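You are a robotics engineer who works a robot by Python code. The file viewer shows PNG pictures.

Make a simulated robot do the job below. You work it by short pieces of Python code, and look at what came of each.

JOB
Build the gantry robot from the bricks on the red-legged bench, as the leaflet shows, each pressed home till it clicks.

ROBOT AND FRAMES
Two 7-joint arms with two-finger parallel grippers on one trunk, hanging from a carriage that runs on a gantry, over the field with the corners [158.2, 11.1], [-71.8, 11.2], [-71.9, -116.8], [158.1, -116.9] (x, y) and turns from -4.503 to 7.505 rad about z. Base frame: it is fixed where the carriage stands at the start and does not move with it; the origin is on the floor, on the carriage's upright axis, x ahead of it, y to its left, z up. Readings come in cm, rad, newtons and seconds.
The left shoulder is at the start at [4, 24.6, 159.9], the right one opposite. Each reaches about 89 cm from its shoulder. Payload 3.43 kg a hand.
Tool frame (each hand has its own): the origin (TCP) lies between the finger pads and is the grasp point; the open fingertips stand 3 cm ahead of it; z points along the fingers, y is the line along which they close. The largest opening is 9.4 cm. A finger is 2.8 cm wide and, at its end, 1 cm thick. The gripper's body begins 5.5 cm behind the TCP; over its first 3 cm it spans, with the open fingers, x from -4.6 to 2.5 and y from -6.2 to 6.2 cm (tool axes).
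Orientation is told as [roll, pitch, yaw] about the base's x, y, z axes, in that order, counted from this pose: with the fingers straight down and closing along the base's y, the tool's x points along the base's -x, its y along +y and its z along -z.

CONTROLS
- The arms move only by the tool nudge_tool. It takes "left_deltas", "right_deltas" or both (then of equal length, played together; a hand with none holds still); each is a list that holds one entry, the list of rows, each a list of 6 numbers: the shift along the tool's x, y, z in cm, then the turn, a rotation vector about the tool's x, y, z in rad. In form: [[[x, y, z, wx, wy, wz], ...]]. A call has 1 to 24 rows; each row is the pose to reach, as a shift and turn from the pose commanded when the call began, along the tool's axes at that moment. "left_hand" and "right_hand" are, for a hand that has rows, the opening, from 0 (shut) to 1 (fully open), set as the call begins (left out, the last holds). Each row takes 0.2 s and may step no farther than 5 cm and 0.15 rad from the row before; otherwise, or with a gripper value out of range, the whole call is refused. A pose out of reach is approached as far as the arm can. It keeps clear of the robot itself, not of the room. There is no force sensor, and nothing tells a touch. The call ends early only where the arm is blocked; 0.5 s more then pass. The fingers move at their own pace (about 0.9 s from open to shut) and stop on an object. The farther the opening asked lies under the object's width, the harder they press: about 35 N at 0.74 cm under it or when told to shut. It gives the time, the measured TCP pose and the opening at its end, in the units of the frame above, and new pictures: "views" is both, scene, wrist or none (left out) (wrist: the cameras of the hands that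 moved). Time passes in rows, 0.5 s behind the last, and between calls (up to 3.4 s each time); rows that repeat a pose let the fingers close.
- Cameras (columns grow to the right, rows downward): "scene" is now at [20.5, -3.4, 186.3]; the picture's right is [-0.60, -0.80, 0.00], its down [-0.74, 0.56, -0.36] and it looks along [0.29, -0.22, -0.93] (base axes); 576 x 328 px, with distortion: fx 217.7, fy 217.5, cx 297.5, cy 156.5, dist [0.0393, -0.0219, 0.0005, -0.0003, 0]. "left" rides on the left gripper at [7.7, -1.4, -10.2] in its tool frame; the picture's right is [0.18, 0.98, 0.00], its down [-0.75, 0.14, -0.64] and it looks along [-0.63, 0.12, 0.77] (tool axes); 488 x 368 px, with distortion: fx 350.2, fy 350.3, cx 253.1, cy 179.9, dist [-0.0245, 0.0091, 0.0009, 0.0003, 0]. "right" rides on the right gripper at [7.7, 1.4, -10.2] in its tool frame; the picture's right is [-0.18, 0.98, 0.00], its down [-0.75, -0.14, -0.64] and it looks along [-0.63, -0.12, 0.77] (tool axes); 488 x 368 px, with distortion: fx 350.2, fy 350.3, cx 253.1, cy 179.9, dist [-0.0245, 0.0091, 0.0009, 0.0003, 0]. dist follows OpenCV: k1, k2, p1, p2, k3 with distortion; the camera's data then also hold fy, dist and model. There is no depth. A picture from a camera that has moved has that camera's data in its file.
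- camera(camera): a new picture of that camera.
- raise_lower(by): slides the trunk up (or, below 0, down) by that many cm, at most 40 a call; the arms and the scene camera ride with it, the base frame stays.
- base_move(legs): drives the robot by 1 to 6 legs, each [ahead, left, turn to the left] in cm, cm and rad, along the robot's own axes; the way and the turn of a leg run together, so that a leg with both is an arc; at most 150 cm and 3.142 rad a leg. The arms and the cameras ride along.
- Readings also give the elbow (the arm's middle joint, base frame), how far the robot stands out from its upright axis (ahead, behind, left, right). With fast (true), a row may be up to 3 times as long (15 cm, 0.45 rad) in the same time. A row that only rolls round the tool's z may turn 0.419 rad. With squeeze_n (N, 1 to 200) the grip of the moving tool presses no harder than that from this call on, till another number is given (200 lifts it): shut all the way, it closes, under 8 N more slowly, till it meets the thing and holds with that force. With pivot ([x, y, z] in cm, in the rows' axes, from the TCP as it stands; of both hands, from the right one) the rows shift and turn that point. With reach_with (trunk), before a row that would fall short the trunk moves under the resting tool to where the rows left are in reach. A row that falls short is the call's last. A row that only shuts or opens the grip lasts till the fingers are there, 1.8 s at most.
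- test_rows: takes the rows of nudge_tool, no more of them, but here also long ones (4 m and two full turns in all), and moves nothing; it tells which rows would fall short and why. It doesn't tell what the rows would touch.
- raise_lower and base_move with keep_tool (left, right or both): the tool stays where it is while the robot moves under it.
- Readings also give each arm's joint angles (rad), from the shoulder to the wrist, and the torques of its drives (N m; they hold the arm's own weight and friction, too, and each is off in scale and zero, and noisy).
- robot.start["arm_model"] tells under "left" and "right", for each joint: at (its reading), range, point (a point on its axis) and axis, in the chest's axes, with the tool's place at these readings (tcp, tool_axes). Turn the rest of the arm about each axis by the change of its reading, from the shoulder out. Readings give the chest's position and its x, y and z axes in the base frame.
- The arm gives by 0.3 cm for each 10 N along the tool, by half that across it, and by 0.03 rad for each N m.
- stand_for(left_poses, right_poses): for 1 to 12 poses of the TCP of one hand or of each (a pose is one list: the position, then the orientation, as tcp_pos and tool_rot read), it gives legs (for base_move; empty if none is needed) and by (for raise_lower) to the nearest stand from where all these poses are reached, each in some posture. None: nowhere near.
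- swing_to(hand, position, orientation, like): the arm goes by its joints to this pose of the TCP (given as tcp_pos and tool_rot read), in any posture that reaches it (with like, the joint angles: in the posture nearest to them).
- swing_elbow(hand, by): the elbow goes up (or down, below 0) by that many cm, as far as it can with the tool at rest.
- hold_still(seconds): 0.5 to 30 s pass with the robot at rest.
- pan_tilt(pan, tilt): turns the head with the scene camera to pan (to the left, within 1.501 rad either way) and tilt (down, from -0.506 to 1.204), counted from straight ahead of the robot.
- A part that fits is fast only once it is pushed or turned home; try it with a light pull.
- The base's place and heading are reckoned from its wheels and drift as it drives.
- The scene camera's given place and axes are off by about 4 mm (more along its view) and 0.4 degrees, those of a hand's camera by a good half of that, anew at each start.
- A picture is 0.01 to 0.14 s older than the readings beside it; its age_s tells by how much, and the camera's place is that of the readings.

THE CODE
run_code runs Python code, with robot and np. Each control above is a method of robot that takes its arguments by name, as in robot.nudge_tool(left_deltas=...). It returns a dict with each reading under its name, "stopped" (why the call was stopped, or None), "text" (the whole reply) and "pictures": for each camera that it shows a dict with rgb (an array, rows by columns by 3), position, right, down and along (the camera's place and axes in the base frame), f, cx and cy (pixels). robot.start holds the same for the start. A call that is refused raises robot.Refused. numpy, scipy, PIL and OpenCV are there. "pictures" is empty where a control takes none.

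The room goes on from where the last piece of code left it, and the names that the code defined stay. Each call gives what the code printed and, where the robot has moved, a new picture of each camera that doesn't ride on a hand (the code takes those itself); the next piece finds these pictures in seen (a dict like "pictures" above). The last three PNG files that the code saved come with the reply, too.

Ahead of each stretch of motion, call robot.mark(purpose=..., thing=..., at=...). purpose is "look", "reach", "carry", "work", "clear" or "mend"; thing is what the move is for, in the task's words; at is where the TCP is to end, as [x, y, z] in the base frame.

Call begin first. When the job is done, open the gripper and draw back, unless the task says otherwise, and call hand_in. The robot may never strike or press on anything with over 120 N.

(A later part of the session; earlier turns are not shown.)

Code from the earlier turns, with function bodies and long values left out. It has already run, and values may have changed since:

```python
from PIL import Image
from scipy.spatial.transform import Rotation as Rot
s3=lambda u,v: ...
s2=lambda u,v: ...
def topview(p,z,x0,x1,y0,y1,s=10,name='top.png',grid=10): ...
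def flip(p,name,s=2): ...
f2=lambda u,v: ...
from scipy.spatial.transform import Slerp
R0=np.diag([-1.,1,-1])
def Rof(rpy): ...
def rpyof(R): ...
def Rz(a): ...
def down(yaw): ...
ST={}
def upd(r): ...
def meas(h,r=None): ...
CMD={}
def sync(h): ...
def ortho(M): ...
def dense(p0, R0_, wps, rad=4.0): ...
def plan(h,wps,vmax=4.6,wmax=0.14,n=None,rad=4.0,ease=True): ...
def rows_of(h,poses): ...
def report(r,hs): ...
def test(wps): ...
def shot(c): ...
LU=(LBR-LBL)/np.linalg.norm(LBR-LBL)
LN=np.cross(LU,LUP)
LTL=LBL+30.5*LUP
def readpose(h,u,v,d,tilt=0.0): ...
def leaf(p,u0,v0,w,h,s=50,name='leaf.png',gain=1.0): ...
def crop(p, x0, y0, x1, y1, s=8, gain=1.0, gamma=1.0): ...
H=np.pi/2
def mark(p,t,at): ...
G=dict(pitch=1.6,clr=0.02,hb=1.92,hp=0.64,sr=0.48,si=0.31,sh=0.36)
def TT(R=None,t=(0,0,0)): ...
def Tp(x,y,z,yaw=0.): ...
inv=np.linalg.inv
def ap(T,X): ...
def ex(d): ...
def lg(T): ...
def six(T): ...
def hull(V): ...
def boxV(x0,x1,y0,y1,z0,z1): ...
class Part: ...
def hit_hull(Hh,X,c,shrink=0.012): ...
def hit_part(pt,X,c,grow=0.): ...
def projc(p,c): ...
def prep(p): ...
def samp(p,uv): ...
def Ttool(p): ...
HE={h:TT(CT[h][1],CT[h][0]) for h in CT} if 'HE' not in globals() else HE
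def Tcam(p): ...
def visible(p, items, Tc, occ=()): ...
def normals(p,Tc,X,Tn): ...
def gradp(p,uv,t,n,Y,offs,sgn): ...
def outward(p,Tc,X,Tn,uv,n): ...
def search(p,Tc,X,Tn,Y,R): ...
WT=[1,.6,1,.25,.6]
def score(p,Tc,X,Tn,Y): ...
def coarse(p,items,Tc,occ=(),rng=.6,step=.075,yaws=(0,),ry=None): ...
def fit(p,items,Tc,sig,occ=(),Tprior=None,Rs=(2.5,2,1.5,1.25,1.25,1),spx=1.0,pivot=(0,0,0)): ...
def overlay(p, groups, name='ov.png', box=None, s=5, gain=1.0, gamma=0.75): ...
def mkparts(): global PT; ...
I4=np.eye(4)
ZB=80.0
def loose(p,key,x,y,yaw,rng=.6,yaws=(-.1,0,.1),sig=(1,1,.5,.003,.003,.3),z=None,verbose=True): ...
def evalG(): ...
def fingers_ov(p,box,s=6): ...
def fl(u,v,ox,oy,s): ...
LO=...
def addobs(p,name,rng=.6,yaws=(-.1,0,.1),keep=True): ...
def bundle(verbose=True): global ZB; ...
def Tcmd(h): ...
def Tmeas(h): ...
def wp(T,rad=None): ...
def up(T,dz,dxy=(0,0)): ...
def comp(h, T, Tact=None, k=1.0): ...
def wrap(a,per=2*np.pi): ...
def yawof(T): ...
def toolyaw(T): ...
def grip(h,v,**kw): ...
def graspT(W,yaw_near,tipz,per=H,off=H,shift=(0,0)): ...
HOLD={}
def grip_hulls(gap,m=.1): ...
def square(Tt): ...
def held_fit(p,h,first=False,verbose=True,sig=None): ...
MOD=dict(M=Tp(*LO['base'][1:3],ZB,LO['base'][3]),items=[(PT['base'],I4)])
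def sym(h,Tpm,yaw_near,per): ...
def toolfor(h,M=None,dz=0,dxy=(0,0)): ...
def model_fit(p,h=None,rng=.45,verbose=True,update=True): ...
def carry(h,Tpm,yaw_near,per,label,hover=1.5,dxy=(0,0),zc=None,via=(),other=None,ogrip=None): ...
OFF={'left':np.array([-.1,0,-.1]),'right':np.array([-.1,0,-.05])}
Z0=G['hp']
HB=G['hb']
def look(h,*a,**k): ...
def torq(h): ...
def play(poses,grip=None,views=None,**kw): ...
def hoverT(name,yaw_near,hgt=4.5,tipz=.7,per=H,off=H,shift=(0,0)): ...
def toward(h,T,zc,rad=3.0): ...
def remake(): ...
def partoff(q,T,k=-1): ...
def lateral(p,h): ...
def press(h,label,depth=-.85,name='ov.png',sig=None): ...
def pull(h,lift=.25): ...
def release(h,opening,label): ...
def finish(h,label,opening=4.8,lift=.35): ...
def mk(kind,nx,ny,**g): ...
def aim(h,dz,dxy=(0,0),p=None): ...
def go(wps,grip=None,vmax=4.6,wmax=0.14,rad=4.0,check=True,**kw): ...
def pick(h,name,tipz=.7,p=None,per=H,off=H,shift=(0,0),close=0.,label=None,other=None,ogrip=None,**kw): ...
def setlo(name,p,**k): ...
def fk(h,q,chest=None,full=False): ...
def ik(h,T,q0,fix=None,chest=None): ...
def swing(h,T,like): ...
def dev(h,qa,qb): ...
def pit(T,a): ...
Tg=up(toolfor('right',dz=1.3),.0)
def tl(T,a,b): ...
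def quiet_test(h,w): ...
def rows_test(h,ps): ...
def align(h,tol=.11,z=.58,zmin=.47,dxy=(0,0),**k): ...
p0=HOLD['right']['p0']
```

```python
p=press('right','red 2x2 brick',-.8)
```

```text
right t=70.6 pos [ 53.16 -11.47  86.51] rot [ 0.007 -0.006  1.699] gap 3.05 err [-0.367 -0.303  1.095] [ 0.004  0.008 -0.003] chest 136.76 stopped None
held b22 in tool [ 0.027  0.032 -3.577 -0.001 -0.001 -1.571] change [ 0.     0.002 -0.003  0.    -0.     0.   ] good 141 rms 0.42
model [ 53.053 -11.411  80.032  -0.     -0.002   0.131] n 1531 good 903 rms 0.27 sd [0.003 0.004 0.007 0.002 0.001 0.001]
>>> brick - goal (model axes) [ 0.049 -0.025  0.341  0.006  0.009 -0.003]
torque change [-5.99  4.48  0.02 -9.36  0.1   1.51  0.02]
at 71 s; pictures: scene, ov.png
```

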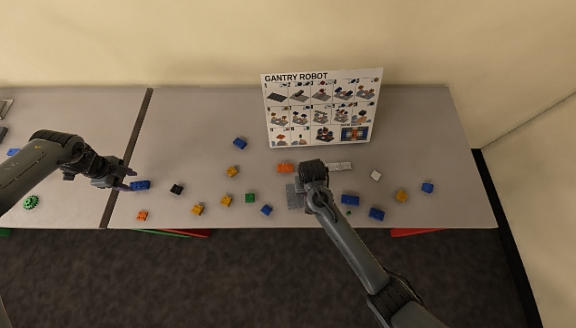

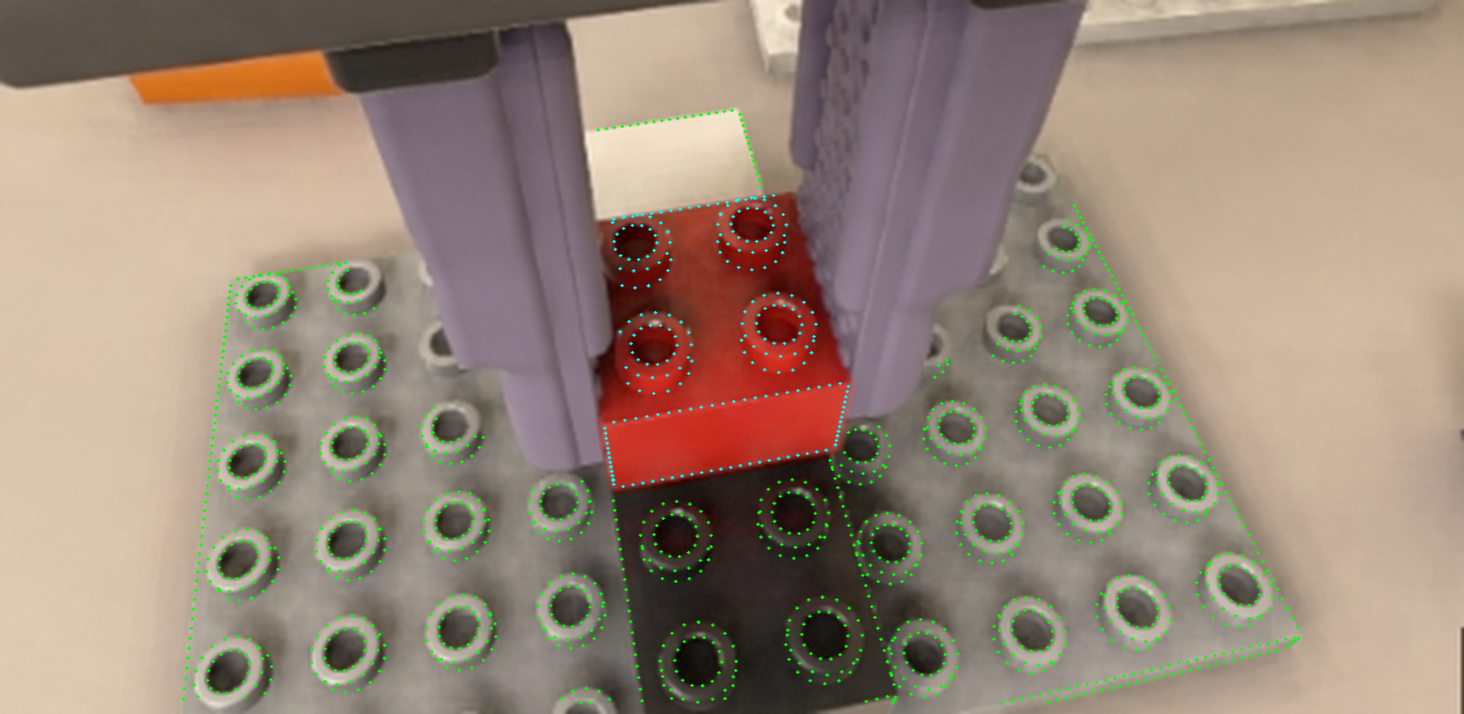

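```python
def refit(p,h,wt,Th0=None,key=None,sig=(.3,.3,.3,.003,.003,.006)):
    global WT
    W0=WT; WT=wt; key=key or HOLD[h]['key']; p['margin']=.04
    T,inf=fit(p,[(PT[key],I4)],inv(HE[h])@p['Th'],sig,pivot=(0,0,PT[key].h),Rs=(1.5,1.25,1,1)); WT=W0
    E=inv(p['Tm'])@T; return E[:3,3],inf
for wt in ([1,.6,1,.25,.6],[0,0,1,0,0],[0,1,0,0,0],[0,.6,1,.25,0],[1,0,0,0,1]):
    a,inf=refit(p,'right',wt); print(wt,a-HOLD['right']['goal'][:3,3],'sd',inf['sd'][:3],'rms %.2f'%inf['rms'])
im=overlay(p,[(MOD['items'],p['Tm'],[(PT['b22'],inv(HE['right'])@p['Th'])]),([(PT['b22'],I4)],inv(HE['right'])@p['Th'],())],'a.png',(180,160,310,330),8)
Image.fromarray(np.hstack([im,crop(p,180,160,310,330,8,1.,.6)])).save('a.png')
```

```text
[1, 0.6, 1, 0.25, 0.6] [ 0.028 -0.112  0.471] sd [0.008 0.022 0.036] rms 0.36
[0, 0, 1, 0, 0] [ 0.032 -0.067  0.414] sd [0.013 0.056 0.084] rms 0.24
[0, 1, 0, 0, 0] [ 0.036 -0.065  0.405] sd [0.017 0.063 0.095] rms 0.42
[0, 0.6, 1, 0.25, 0] [ 0.032 -0.075  0.424] sd [0.011 0.045 0.069] rms 0.32
[1, 0, 0, 0, 1] [ 0.06  -0.103  0.451] sd [0.013 0.023 0.04 ] rms 0.33
at 71 s; pictures: none, as the robot has not moved
```

```python
def setdepth(h,p,z):
    # slide the held part's estimate along the camera ray until it stands z above its seat
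    Th=inv(HE[h])@HOLD[h]['T']; c=ap(Th,[0,0,PT[HOLD[h]['key']].h*.8]); d=c/np.linalg.norm(c); Ti=inv(p['Tm']); dz=z-((Ti@Th)[2,3]-HOLD[h]['goal'][2,3])
    Th[:3,3]+=d*dz/(Ti[:3,:3]@d)[2]; HOLD[h]['T']=HOLD[h]['T0']=HE[h]@Th; HOLD[h]['sig']=(.1,.1,.01,.003,.003,.004)
setdepth('right',p,.40)
p0=HOLD['right']['p0']; mark('mend','red 2x2 brick',toolfor('right')[:3,3])
play({'right':[wp(aim('right',-.1,p=p0)),wp(aim('right',.36,(-.01,.0),p=p0)),wp(aim('right',.33,(-.02,.09),p=p0)),wp(aim('right',.2,(-.02,.09),p=p0))]})
p=look('right',rng=.3); print(torq('right'))
```

```text
right t=71.8 pos [ 53.28 -11.35  86.62] rot [ 0.004 -0.001  1.7  ] gap 3.05 err [-0.207 -0.27   0.206] [-0.001  0.004 -0.002] chest 136.72 stopped None
held b22 in tool [-0.013  0.039 -3.517 -0.001 -0.001 -1.571] change [-0.    -0.003  0.001 -0.001 -0.001 -0.   ] good 147 rms 0.40
model [ 53.255 -11.37   80.183  -0.001  -0.003   0.128] n 1526 good 898 rms 0.27 sd [0.003 0.004 0.007 0.002 0.001 0.001]
>>> brick - goal (model axes) [-0.016  0.005  0.361  0.001  0.006  0.001]
[11.29 -6.06  0.94  7.8  -0.02  0.27 -0.04]
at 72 s; pictures: scene, ov.png
```

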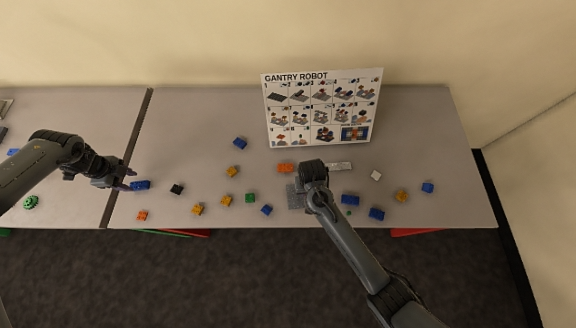

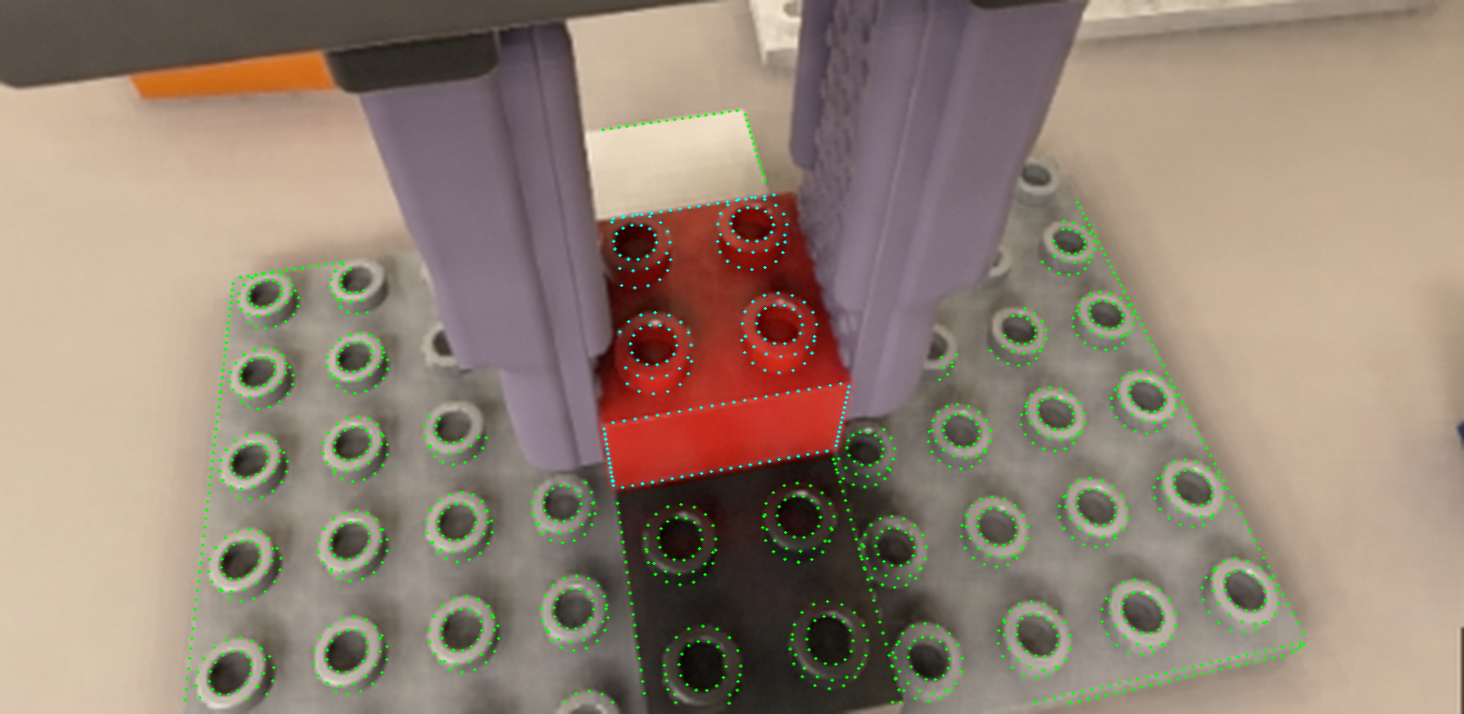

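```python
def push(h,label,extra,step=.35,name='ov.png'):
    # go on straight down from the present command
    mark('work',label,toolfor(h)[:3,3]); C=Tcmd(h); n=int(np.ceil(extra/step)); t0=torq(h)
    play({h:[wp(up(C,-extra*(i+1)/n)) for i in range(n)]}); p=look(h,name,rng=.3); print('torque change',torq(h)-t0); return p
HOLD['right']['p0']=dict(p); HOLD['right']['p0']['cmd']=up(p['cmd'],.16)
p=push('right','red 2x2 brick',.95)
```

```text
right t=72.6 pos [ 53.32 -11.36  86.16] rot [0.004 0.    1.7  ] gap 3.05 err [-0.167 -0.28   0.696] [-0.002  0.004 -0.002] chest 136.75 stopped None
held b22 in tool [-0.012  0.04  -3.517 -0.001 -0.001 -1.571] change [-0.001  0.001 -0.     0.     0.    -0.   ] good 147 rms 0.38
model [ 53.295 -11.384  80.09    0.     -0.003   0.127] n 1523 good 907 rms 0.29 sd [0.002 0.004 0.006 0.001 0.001 0.001]
>>> brick - goal (model axes) [-0.017  0.009 -0.006 -0.001  0.006  0.001]
torque change [-3.41  2.11 -0.35 -5.34 -0.12  1.03  0.09]
at 73 s; pictures: scene, ov.png
```

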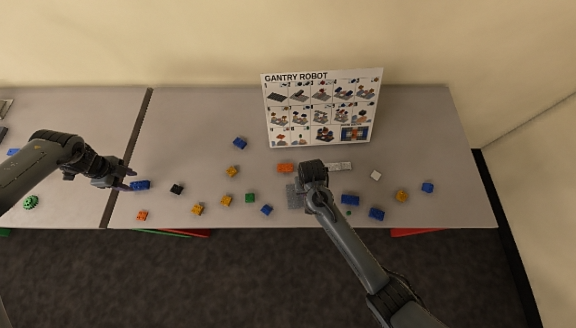

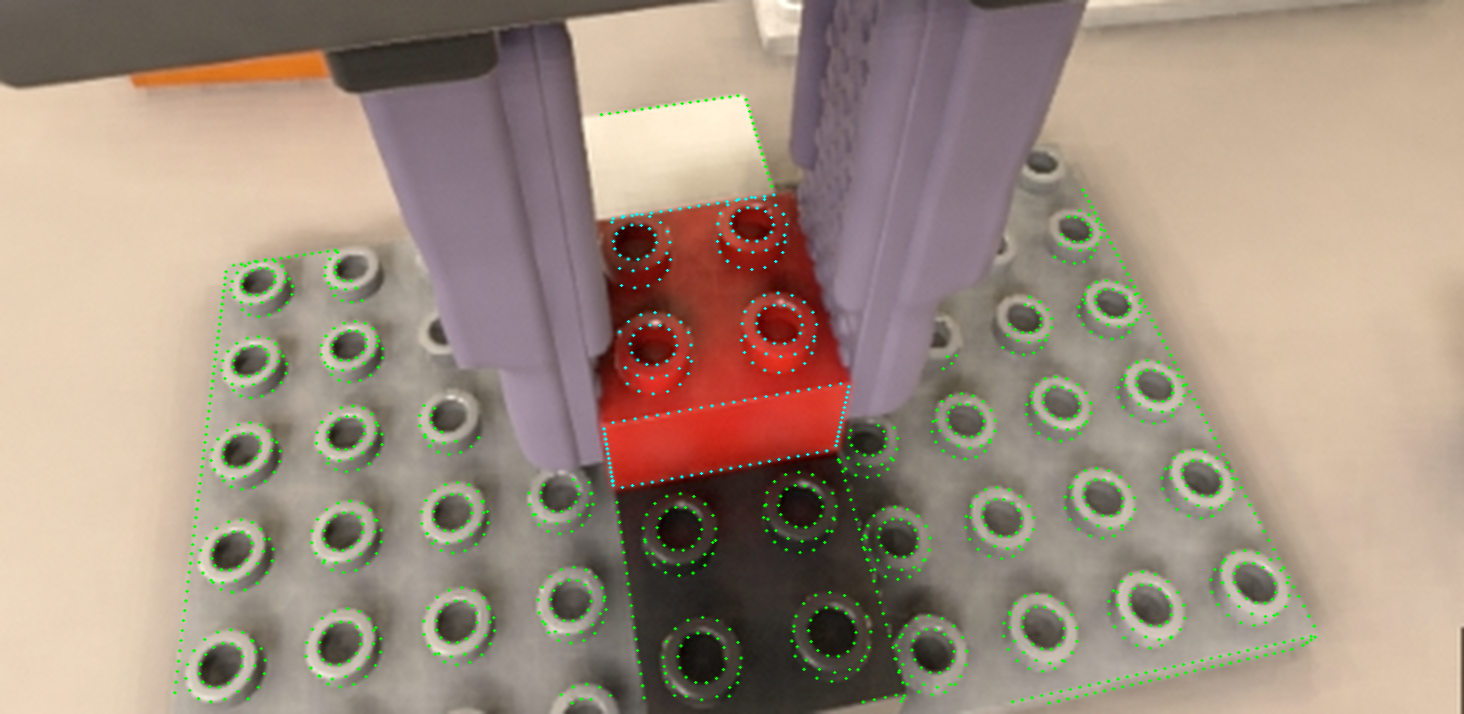

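```python
q=finish('right','red 2x2 brick')
LO['tileR'][1:]=[80.35,-3.8,.94]
for yw in (.94,2.51):
    Th=hoverT('tileR',yw,tipz=.12)
    for zc in (89.3,90.5):
        w=toward('right',Th,zc); print(yw,zc,quiet_test('right',w))
        back=[wp(up(Th,-4.5),0),wp(up(Th,1.),2),wp(up(Tcmd('right'),2.5,(.4,-3.2)),2),wp(up(Tcmd('right'),.5,(.4,-3.2)))]
        print('   and back',quiet_test('right',w+back))
```

```text
right t=73.3 pos [ 53.36 -11.32  86.66] rot [ 0.004 -0.001  1.7  ] gap 3.05 err [-0.144 -0.237  0.097] [-0.001  0.004 -0.001] chest 136.83 stopped None
PULL: hand rose 0.50 brick - goal [-0.015  0.009 -0.006 -0.001  0.007  0.001] good 922 of 907 HOLDS
right t=73.8 pos [ 53.25 -11.34  86.18] rot [0.004 0.    1.7  ] gap 3.05 err [-0.257 -0.257 -0.033] [-0.002  0.004 -0.001] chest 136.85 stopped None
right t=74.8 pos [ 53.24 -11.34  86.2 ] rot [ 0.004 -0.001  1.7  ] gap 4.85 err [-0.267 -0.257 -0.013] [-0.001  0.004 -0.001] chest 136.85 stopped None
released; model [ 53.223 -11.374  80.071  -0.001  -0.004   0.128] good 1088 rms 0.33 | part offset [ 0.004 -0.023  0.051 -0.    -0.001 -0.001] rms 0.39
0.94 89.3 ('every row is in reach', 9)
   and back ('every row is in reach', 18)
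0.94 90.5 ('every row is in reach', 9)
   and back ('every row is in reach', 18)
2.51 89.3 ("right hand would fall short: row 4, 5, 6, 7, 8, 9 (row 4: the arm would meet the robot's body; short by 3.1 cm and 0.087 rad; another posture of the arm reaches the last pose; with reach_with the robot looks for a place from which the rows are in reach)", 9)
   and back ("right hand would fall short: row 4, 5, 6, 7, 8, 9, 10, 11, 12, 13, 14 (row 4: the arm would meet the robot's body; short by 3.4 cm and 0.087 rad; another posture of the arm reaches the last pose; with reach_with the robot looks for a place from which the rows are in reach)", 18)
2.51 90.5 ("right hand would fall short: row 4, 5, 6, 7, 8, 9, 10 (row 4: the arm would meet the robot's body; short by 3.0 cm and 0.087 rad; another posture of the arm reaches the last pose; with reach_with the robot looks for a place from which the rows are in reach)", 10)
   and back ("right hand would fall short: row 4, 5, 6, 7, 8, 9, 10, 11, 12, 13, 14 (row 4: the arm would meet the robot's body; short by 4.7 cm and 0.14 rad; another posture of the arm reaches the last pose; with reach_with the robot looks for a place from which the rows are in reach)", 18)
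at 75 s; pictures: scene, rel.png
```

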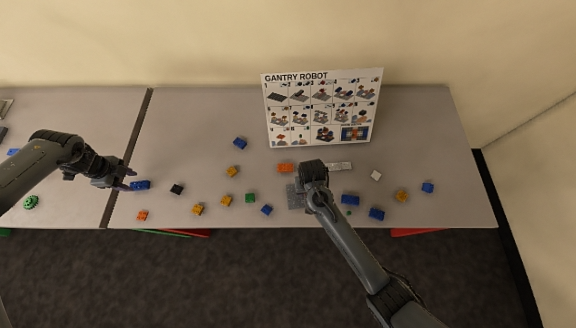

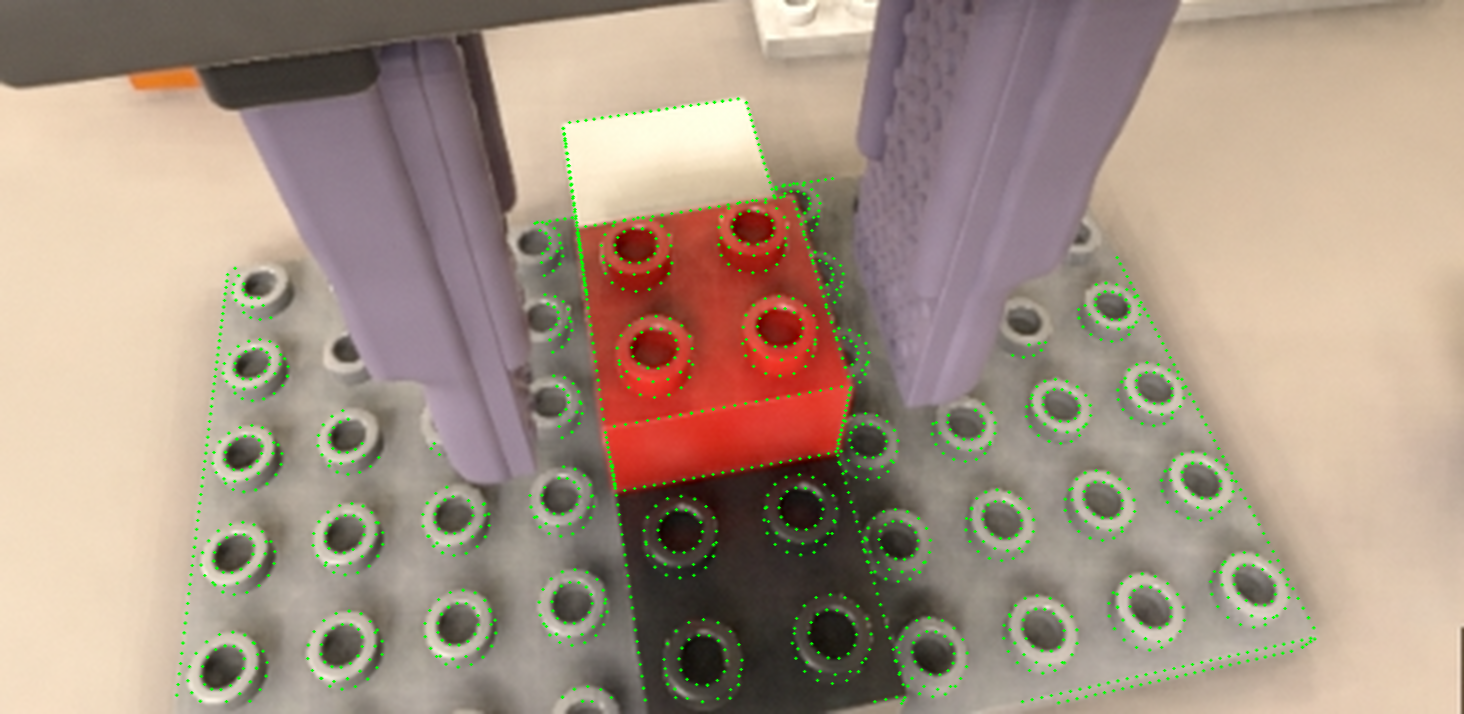

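```python
def surf(x0,x1,y0,y1,z0,z1,s=.45):
    g=[np.linspace(a,b,max(2,int(np.ceil((b-a)/s))+1)) for a,b in((x0,x1),(y0,y1),(z0,z1))]
    X=np.stack(np.meshgrid(*g,indexing='ij'),-1).reshape(-1,3); lo=np.array([x0,y0,z0]);hi=np.array([x1,y1,z1])
    return X[(np.isclose(X,lo)|np.isclose(X,hi)).any(1)]
def handpts(h,gap):
    g=gap/2; F=np.r_[surf(-1.4,1.4,g,g+1.1,1.2,3),surf(-1.45,1.45,g,g+1.9,-5.5,1.2,.8)]
    return np.r_[F,F*[1,-1,1],surf(-4.6,2.6,-6.2,6.2,-8.5,-5.5,1.2),surf(5.5,10,-4,4,-13,-8,1.5)]
LO['green']=['b22',31.3,-12.8,0.]
USED={'blackA','black4','tileL','red','base'}
def clearance(h,poses,gap=None,skip=()):
    X=handpts(h,gap or ST['r'][h+'_finger_gap'])
    if HOLD.get(h): pt=PT[HOLD[h]['key']]; X=np.r_[X,ap(HOLD[h]['T'],surf(-pt.a,pt.a,-pt.b,pt.b,0,pt.h))]
    obs=[('model%d'%i,pt,MOD['M']@T) for i,(pt,T) in enumerate(MOD['items'])]+[(n,PT[v[0]],Tp(v[1],v[2],ZB,v[3])) for n,v in LO.items() if n not in USED and n not in skip]
    ps=[CMD[h]]+list(poses); out={}
    for k in range(len(ps)-1):
        sl=Slerp([0,1],Rot.from_matrix([ps[k][1],ps[k+1][1]]))
        for s in (.2,.4,.6,.8,1.):
            W=X@sl(s).as_matrix().T+ps[k][0]*(1-s)+ps[k+1][0]*s+OFF[h]
            for n,pt,T in obs:
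                if np.linalg.norm(T[:2,3]-ps[k][0][:2])>28: continue
                Q=ap(inv(T),W); top=pt.h+(G['sh'] if len(pt.st) else 0); d=np.abs(Q-[0,0,top/2])-[pt.a,pt.b,top/2]
                d=(np.linalg.norm(np.maximum(d,0),axis=1)+np.minimum(d.max(1),0)).min()
                if d<out.get(n,(9,))[0]: out[n]=(round(float(d),2),round(k+s,1))
            u=(W-LTL)@LU; m=(u>-2)&(u<45)&(W[:,2]<108)
            if m.any():
                d=((W[m]-LTL)@LN).min()
                if d<out.get('leaflet',(9,))[0]: out['leaflet']=(round(float(d),2),round(k+s,1))
    return sorted(out.items(),key=lambda kv:kv[1][0])[:3]
def go(wps,grip=None,vmax=4.6,wmax=0.14,rad=4.0,check=True,skip=(),minc=.15,**kw):
    ps={h:plan(h,w,vmax[h] if isinstance(vmax,dict) else vmax,wmax,None,rad=rad) for h,w in wps.items()}
    for h,v in ps.items():
        c=clearance(h,v,None,skip); print('  clearance',h,c)
        if c and c[0][1][0]<minc: raise RuntimeError('not moved: too close')
    n=max(len(v) for v in ps.values()); ps={h:v+[v[-1]]*(n-len(v)) for h,v in ps.items()}
    if check:
        a={h+'_deltas':[rows_of(h,v if len(v)<=24 else [v[int(i)] for i in np.linspace(0,len(v)-1,24)])] for h,v in ps.items()}
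        t=robot.test_rows(**a)
        if 'every row is in reach' not in t['text']: raise RuntimeError('not moved: '+t['text'])
    return play(ps,grip,**kw)
_pick=pick
def pick(h,name,**k):
    q=_pick(h,name,**k); USED.add(name); return q
def held_fit(p,h,first=False,verbose=True,sig=None):
    key,Tt=HOLD[h]['key'],HOLD[h]['T']; it=[(PT[key],I4)]; T=inv(HE[h])@Tt; p['margin']=.04
    if first: T=coarse(p,it,T,(),.3,.075)
    T,inf=fit(p,it,T,sig or HOLD[h].get('sig',(.15,.15,.08,.003,.003,.004)),Tprior=inv(HE[h])@HOLD[h]['T0'],pivot=(0,0,PT[key].h/2),Rs=(2.5,2,1.5,1.25,1.25,1))
    Tn=HE[h]@T
    if verbose: print('held',key,'in tool',six(TT(R0)@Tn),'change',lg(inv(Tt)@Tn)[:3],'good %.0f rms %.2f'%(inf['good'],inf['rms']))
    HOLD[h]['T']=Tn; HOLD[h]['inf']=inf
    return T
OFF['right']=np.array([-.24,-.24,-.05])
Th=hoverT('tileR',.94,tipz=.12); mark('reach','white tile',up(Th,-4.5)[:3,3])
go({'right':toward('right',Th,89.6)}); print(ST['r']['right_joint angles'])
ph=shot('right'); gg=setlo('tileR',ph); overlay(ph,[gg],'a.png',(0,100,488,368),3)
q=pick('right','tileR',tipz=.14,p=ph,label='white tile')
```

```text
clearance right [('model4', (0.52, 0.8)), ('model3', (0.83, 0.2)), ('model2', (0.96, 0.2))]
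right t=77.1 pos [80.28 -3.85 87.76] rot [0.003 0.002 0.942] gap 4.85 err [-0.31  -0.29   0.024] [0.    0.004 0.002] chest 136.85 stopped None
[0.241, 0.075, -0.016, 1.47, 0.531, -1.731, 0.103]
tileR right t22 [80.211 -3.744 80.115  0.    -0.     0.938] n 144 good 126 rms 0.22 sd [0.019 0.007 0.043]
right t22 [80.211 -3.744 80.115  0.    -0.     0.938] n 144 good 126 rms 0.22 sd [0.019 0.007 0.043]
  clearance right [('tileR', (0.82, 2.0)), ('white', (5.21, 2.0)), ('yelR', (5.7, 1.8))]
right t=77.9 pos [80.18 -3.79 83.04] rot [0.001 0.003 0.933] gap 4.85 err [-0.341 -0.336 -0.191] [-0.002  0.003 -0.003] chest 136.85 stopped None
at grasp, error [-0.031 -0.046 -0.215]
right t=79.0 pos [80.37 -3.82 83.19] rot [0.001 0.003 0.933] gap 3.07 err [-0.151 -0.366 -0.041] [-0.002  0.003 -0.003] chest 136.85 stopped None
held t22 in tool [ 0.074  0.031 -3.109 -0.    -0.003  0.   ] change [ 0.081  0.031 -0.001] good 53 rms 0.35
brick in world [80.381 -3.748 80.081  0.001 -0.     0.933]
at 79 s; pictures: scene, a.png, held.png
```

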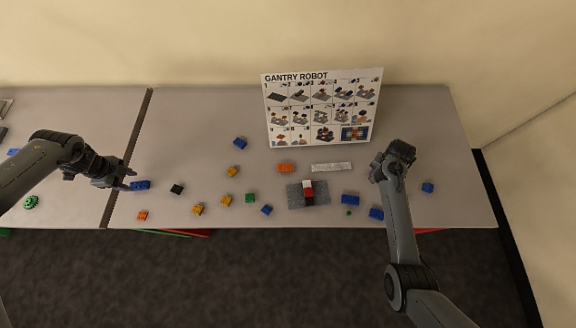

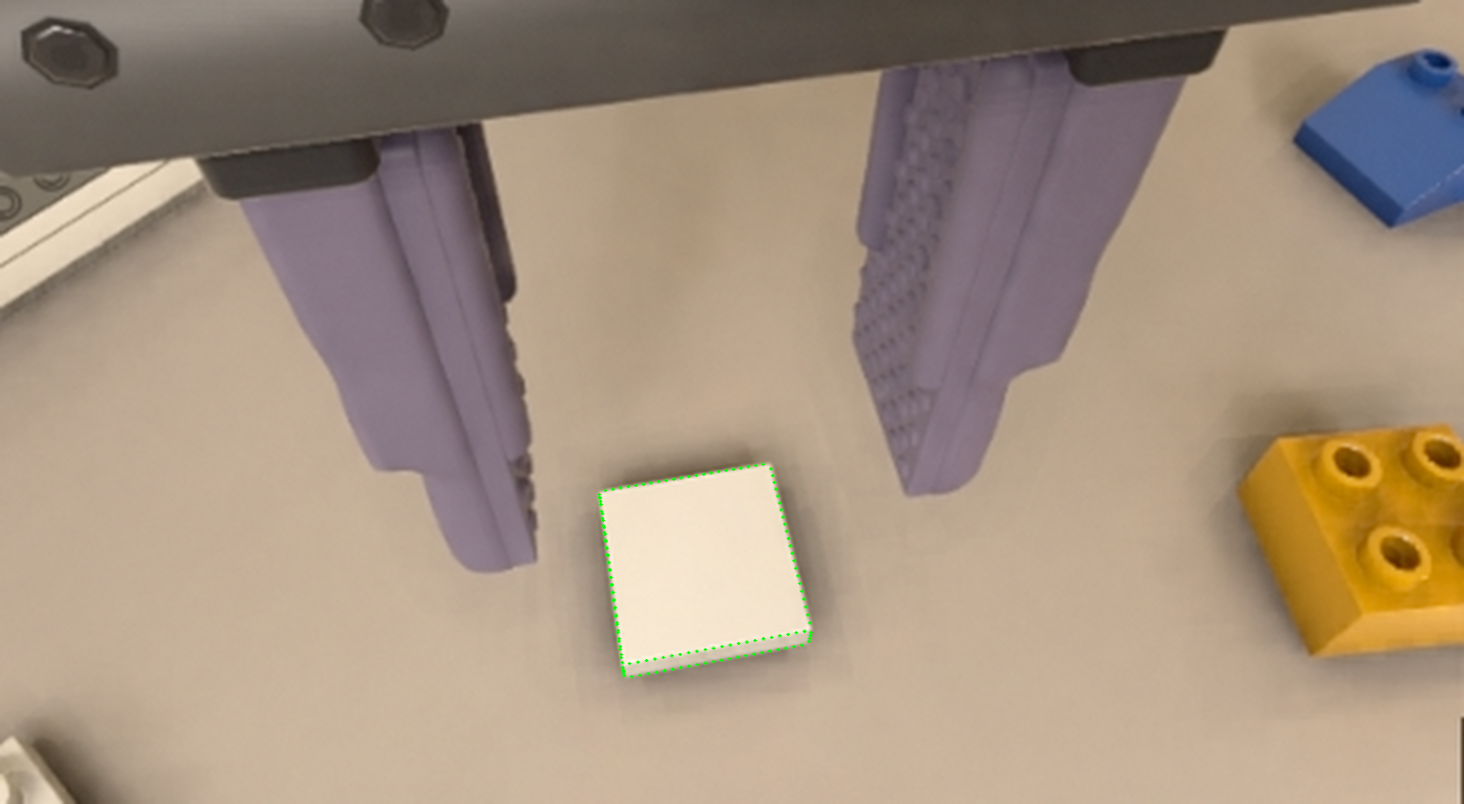

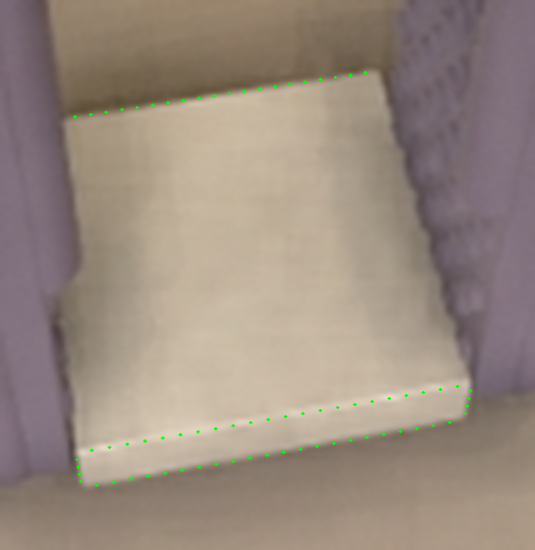

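```python
def contact_lat(h,p,z=.385):
    Th=inv(HE[h])@p['Th']; c=ap(Th,[0,0,PT[HOLD[h]['key']].h*.8]); d=inv(p['Tm'])[:3,:3]@c
    return p['d'][:2]+d[:2]/d[2]*(z-p['d'][2])
def touch(h,dxy=(0,0),zt=.17,**k):
    p0=HOLD[h]['p']; z=p0['d'][2]; HOLD[h]['t0']=torq(h)
    MOD['M']=Tp(p0['W'][0,3],p0['W'][1,3],ZB,yawof(p0['W']))
    play({h:[wp(aim(h,zz,dxy)) for zz in (max(.7,z-.4),.5,zt)]}); p=look(h,rng=.3,**k)
    HOLD[h]['free']=up(Tcmd(h),-zt)     # command at which the seated part carries no load
    print('    in contact: lateral',contact_lat(h,p),'torque change',torq(h)-HOLD[h]['t0']); return p
def shift(h,gain=1.2,lat=None,**k):
    p=HOLD[h]['p']; lat=contact_lat(h,p) if lat is None else np.array(lat); v=-gain*MOD['M'][:2,:2]@lat; C=Tcmd(h)
    c=ap(C@p['Th'],[0,0,0]); Yw=TT(None,c)@TT(Rz(-p['d'][5] if abs(p['d'][5])>.004 else 0))@TT(None,-c)
    play({h:[wp(up(C,.24,v*.3)),wp(up(Yw@C,.2,v)),wp(up(Yw@C,0,v))]}); HOLD[h]['free']=up(Yw@HOLD[h]['free'],0,v); p=look(h,rng=.3,**k)
    print('    in contact: lateral',contact_lat(h,p),'torque change',torq(h)-HOLD[h]['t0']); return p
def entered(h,p,tol=.042): return np.hypot(*contact_lat(h,p))<tol or (p['d'][2]<.32 and np.hypot(*p['d'][:2])<.06)
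def seat(h,label,extra=1.0,dxy=(0,0),**k):
    p=touch(h,dxy,**k)
    for i in range(3):
        if entered(h,p): break
        assert p['d'][2]<.55,'stands too high'
        p=shift(h,**k)
    assert entered(h,p),'not on the studs'
    return push(h,label,extra)
def pull(h,lift=.3):
    ps=HOLD[h]['p']; t0=Tmeas(h); F=HOLD[h]['free']
    play({h:[wp(up(F,z)) for z in (-.2,lift)]})
    q=shot(h); Th=held_fit(q,h,verbose=False); q['margin']=.12
    T,inf=fit(q,MOD['items'],ps['Tm'],(.4,.4,.3,.02,.02,.03),[(PT[HOLD[h]['key']],Th)],Rs=(3,3,2.5,2,1.5,1.25,1))
    E=inv(T)@Th; Gl=HOLD[h]['goal']; d=np.r_[E[:3,3]-Gl[:3,3],Rot.from_matrix(E[:3,:3]@Gl[:3,:3].T).as_rotvec()]
    ok=abs(d[2]-ps['d'][2])<.05 and inf['good']>.75*ps['minf']['good']
    print('PULL: hand rose %.2f'%(Tmeas(h)[2,3]-t0[2,3]),'brick - goal',d,'good %.0f of %.0f'%(inf['good'],ps['minf']['good']),'HOLDS' if ok else 'CHECK')
    q['Tm']=T; HOLD[h]['pq']=q
    if not ok: overlay(q,[(MOD['items'],T,[(PT[HOLD[h]['key']],Th)]),([(PT[HOLD[h]['key']],I4)],Th,())],'pull.png',(0,130,488,368),3)
    return ok
def finish(h,label,opening=4.8,lift=.3):
    p=HOLD[h]['p']; assert abs(p['d'][2])<.11 and np.hypot(*p['d'][:2])<.1,'not seated'
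    assert pull(h,lift),'pull check failed'
    play({h:[wp(up(HOLD[h]['free'],-.03))]})
    return release(h,opening,label)
carry('right',Tp(0,-3.2,Z0+HB),H,H,'white tile',hover=1.15,dxy=(0,-.45),zc=89.0)
p=look('right',rng=.6); print(ST['r']['right_joint angles'])
```

```text
clearance right [('model4', (0.47, 9.2)), ('model2', (0.75, 10.0)), ('model0', (2.67, 10.0))]
right t=81.5 pos [ 53.58 -15.15  86.84] rot [0.    0.004 1.698] gap 3.07 err [-0.387 -0.337 -0.095] [-0.001 -0.    -0.   ] chest 136.85 stopped None
held t22 in tool [ 0.08   0.035 -3.087 -0.    -0.002  0.   ] change [0.007 0.004 0.021] good 62 rms 0.28
model [ 53.195 -11.378  80.049  -0.     -0.005   0.126] n 1158 good 603 rms 0.38 sd [0.004 0.007 0.011 0.002 0.001 0.001]
>>> brick - goal (model axes) [-0.107 -0.524  1.143 -0.001  0.005  0.002]
[0.072, 0.019, -0.639, 1.688, 0.358, -1.747, 0.159]
at 81 s; pictures: scene, ov.png
```

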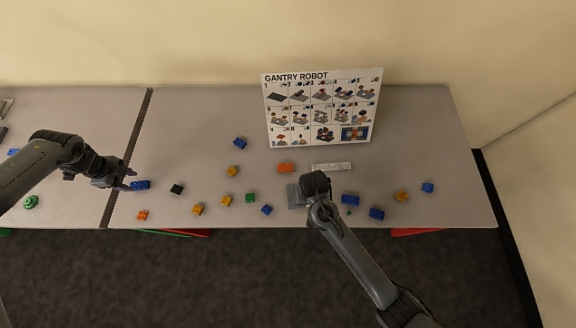

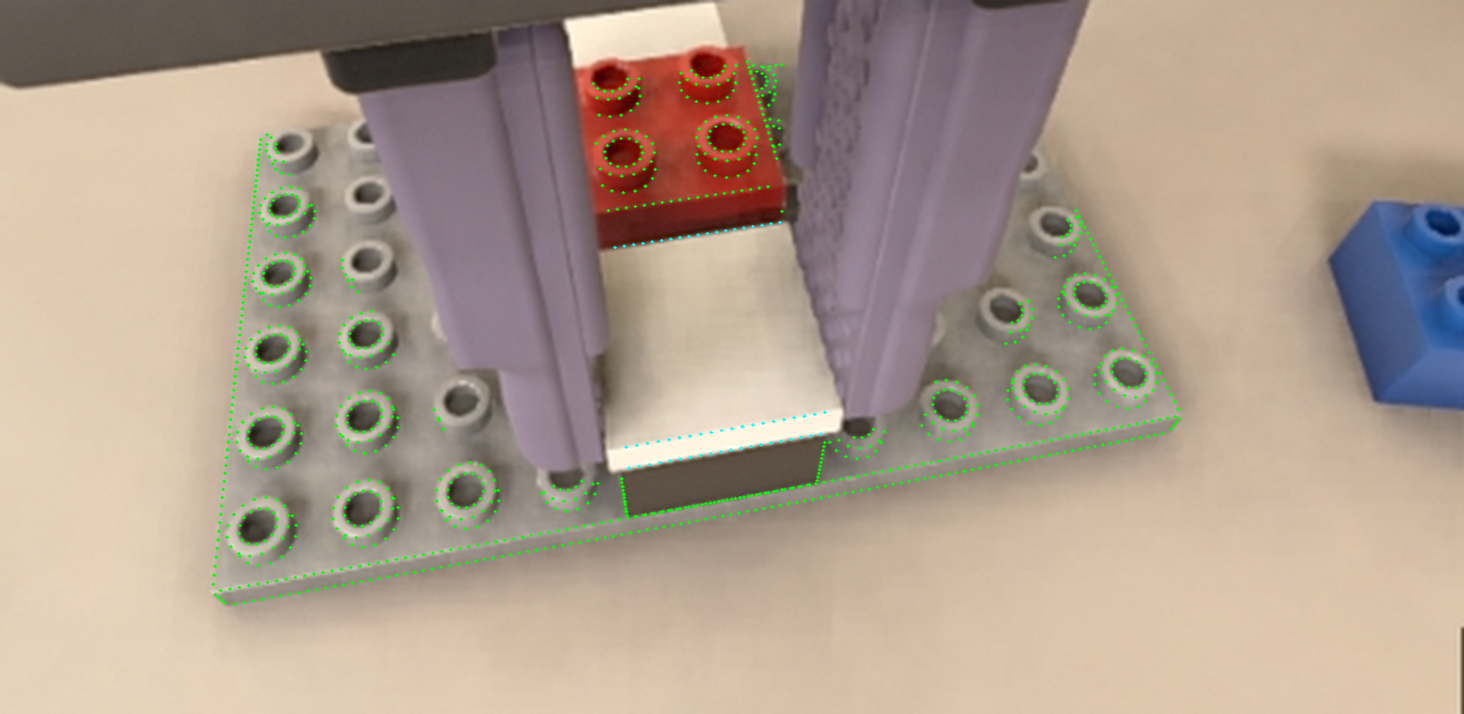

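```python
p=seat('right','white tile',1.0)
```

```text
right t=82.4 pos [ 53.73 -14.62  86.08] rot [0.001 0.004 1.7  ] gap 3.07 err [-0.281 -0.341  0.117] [-0.001  0.001  0.003] chest 136.86 stopped None
held t22 in tool [ 0.088  0.035 -3.113 -0.    -0.002  0.   ] change [ 0.007  0.    -0.026] good 56 rms 0.37
model [ 53.218 -11.433  80.006  -0.001  -0.004   0.128] n 1254 good 659 rms 0.38 sd [0.004 0.006 0.009 0.002 0.001 0.001]
>>> brick - goal (model axes) [ 0.076  0.046  0.397 -0.001  0.005  0.001]
    in contact: lateral [0.077 0.053] torque change [-0.67 -0.16 -0.57 -1.4  -0.02  0.49  0.08]
right t=83.2 pos [ 53.83 -14.44  86.15] rot [-0.002  0.005  1.698] gap 3.07 err [-0.097 -0.085  0.187] [-0.001 -0.002  0.002] chest 136.86 stopped None
held t22 in tool [ 0.084  0.034 -3.111 -0.    -0.002  0.   ] change [-0.003 -0.     0.002] good 56 rms 0.37
model [ 53.41  -11.223  80.147  -0.003  -0.006   0.127] n 1228 good 645 rms 0.37 sd [0.004 0.006 0.009 0.002 0.001 0.001]
>>> brick - goal (model axes) [-0.002  0.016  0.323 -0.     0.004  0.   ]
    in contact: lateral [-0.009 -0.02 ] torque change [ 0.05 -0.45 -0.65 -1.35 -0.02  0.35  0.07]
right t=84.1 pos [ 53.68 -14.52  85.67] rot [-0.002  0.005  1.698] gap 3.07 err [-0.247 -0.165  0.707] [-0.001 -0.002  0.002] chest 136.88 stopped None
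held t22 in tool [ 0.089  0.033 -3.115 -0.    -0.002  0.   ] change [ 0.005 -0.001 -0.004] good 61 rms 0.28
model [ 53.26  -11.301  80.015  -0.001  -0.007   0.127] n 1153 good 604 rms 0.36 sd [0.004 0.006 0.01  0.002 0.001 0.001]
>>> brick - goal (model axes) [-0.002  0.024 -0.025 -0.001  0.005  0.   ]
torque change [-4.42  2.78  0.27 -4.89 -0.08  1.01 -0.11]
at 84 s; pictures: scene, ov.png
```

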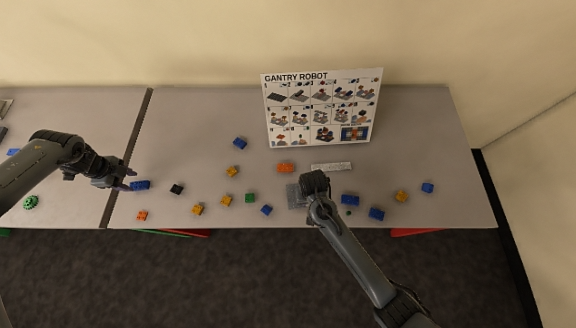

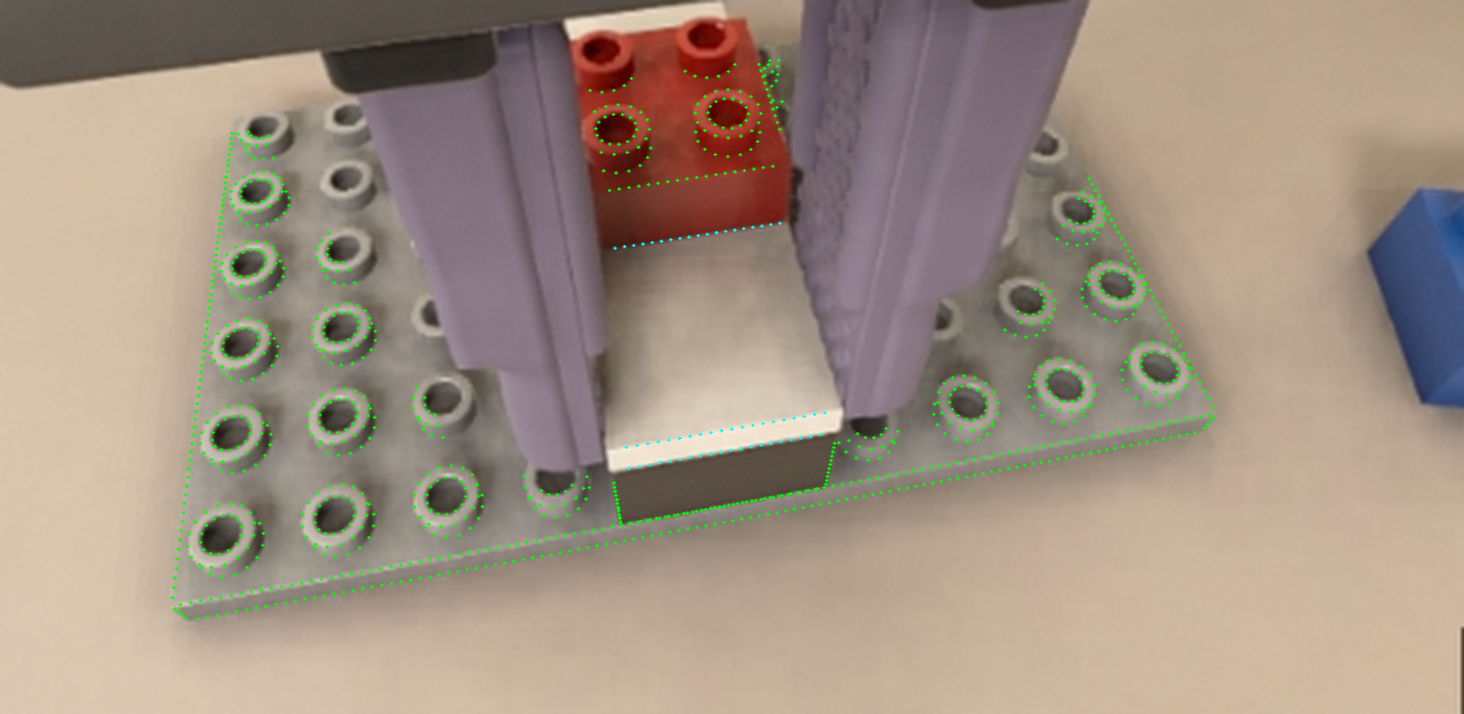

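```python
q=finish('right','white tile')
Th=hoverT('blue4R',-.16,per=np.pi); w=toward('right',Th,89.6); print(quiet_test('right',w))
q=pick('left',"blue4L",per=np.pi,label='blue 2x4 brick',other={'right':w},ogrip={'right':4.3/9.4}); print(ST['r']['right_joint angles'])
ph=shot('right'); gg=setlo('blue4R',ph); g2=setlo('round',ph,yaws=(0,)); g3=setlo('blue3R',ph); overlay(ph,[gg,g2,g3],'a.png',(0,100,488,368),3)
```

```text
right t=84.9 pos [ 53.63 -14.59  86.08] rot [-0.002  0.005  1.698] gap 3.07 err [-0.297 -0.235 -0.013] [-0.001 -0.002  0.002] chest 136.83 stopped None
PULL: hand rose 0.41 brick - goal [ 0.005  0.022 -0.022 -0.001  0.006  0.001] good 643 of 604 HOLDS
right t=85.4 pos [ 53.68 -14.63  85.77] rot [-0.002  0.005  1.698] gap 3.07 err [-0.247 -0.275  0.007] [-0.001 -0.002  0.002] chest 136.85 stopped None
right t=86.1 pos [ 53.63 -14.49  85.63] rot [-0.002  0.005  1.698] gap 4.76 err [-0.297 -0.135 -0.133] [-0.001 -0.002  0.002] chest 136.85 stopped None
released; model [ 53.2   -11.274  80.079  -0.003  -0.007   0.127] good 730 rms 0.37 | part offset [-0.007 -0.007  0.083 -0.    -0.     0.001] rms 0.12
('every row is in reach', 16)
left b24 [-11.116  -7.85   80.101   0.001  -0.      1.696] n 506 good 363 rms 0.25 sd [0.006 0.013 0.025]
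  clearance left [('blue4L', (0.79, 2.0)), ('oplate', (5.54, 2.0))]
  clearance right [('model4', (0.63, 1.2)), ('model5', (0.68, 0.2)), ('model2', (0.72, 0.2))]
left t=89.8 pos [-11.21  -7.88  83.99] rot [-0.003 -0.003  0.128] gap 4.81 err [-0.384  0.03  -0.236] [-0.003 -0.003 -0.004] chest 136.85 stopped None
right t=89.8 pos [ 68.93 -13.74  88.34] rot [ 0.003  0.002 -0.162] gap 4.28 err [-0.264 -0.276  0.024] [ 0.003  0.001 -0.   ] chest 136.85 stopped None
at grasp, error [-0.094 -0.03   0.189]
left t=90.7 pos [-11.21  -7.88  83.98] rot [-0.003 -0.003  0.128] gap 3.04 err [-0.384  0.03  -0.246] [-0.003 -0.003 -0.004] chest 136.85 stopped None
held b24 in tool [ 0.035 -0.016 -3.823  0.006 -0.     1.574] change [-0.016  0.002 -0.033] good 278 rms 0.33
brick in world [-11.16   -7.901  80.158   0.003   0.003   1.702]
[0.072, 0.23, -0.522, 1.787, 0.981, -1.854, 1.293]
blue4R right b24 [ 68.898 -13.685  80.099   0.001  -0.      1.407] n 503 good 335 rms 0.35 sd [0.006 0.012 0.025]
round right round [ 67.944 -18.511  80.066   0.      0.      0.017] n 89 good 65 rms 0.38 sd [0.024 0.028 0.058]
blue3R right b23 [ 78.047 -18.874  80.06   -0.     -0.      1.214] n 144 good 96 rms 0.28 sd [0.021 0.055 0.056]
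at 91 s; pictures: scene, rel.png, held.png, a.png
```

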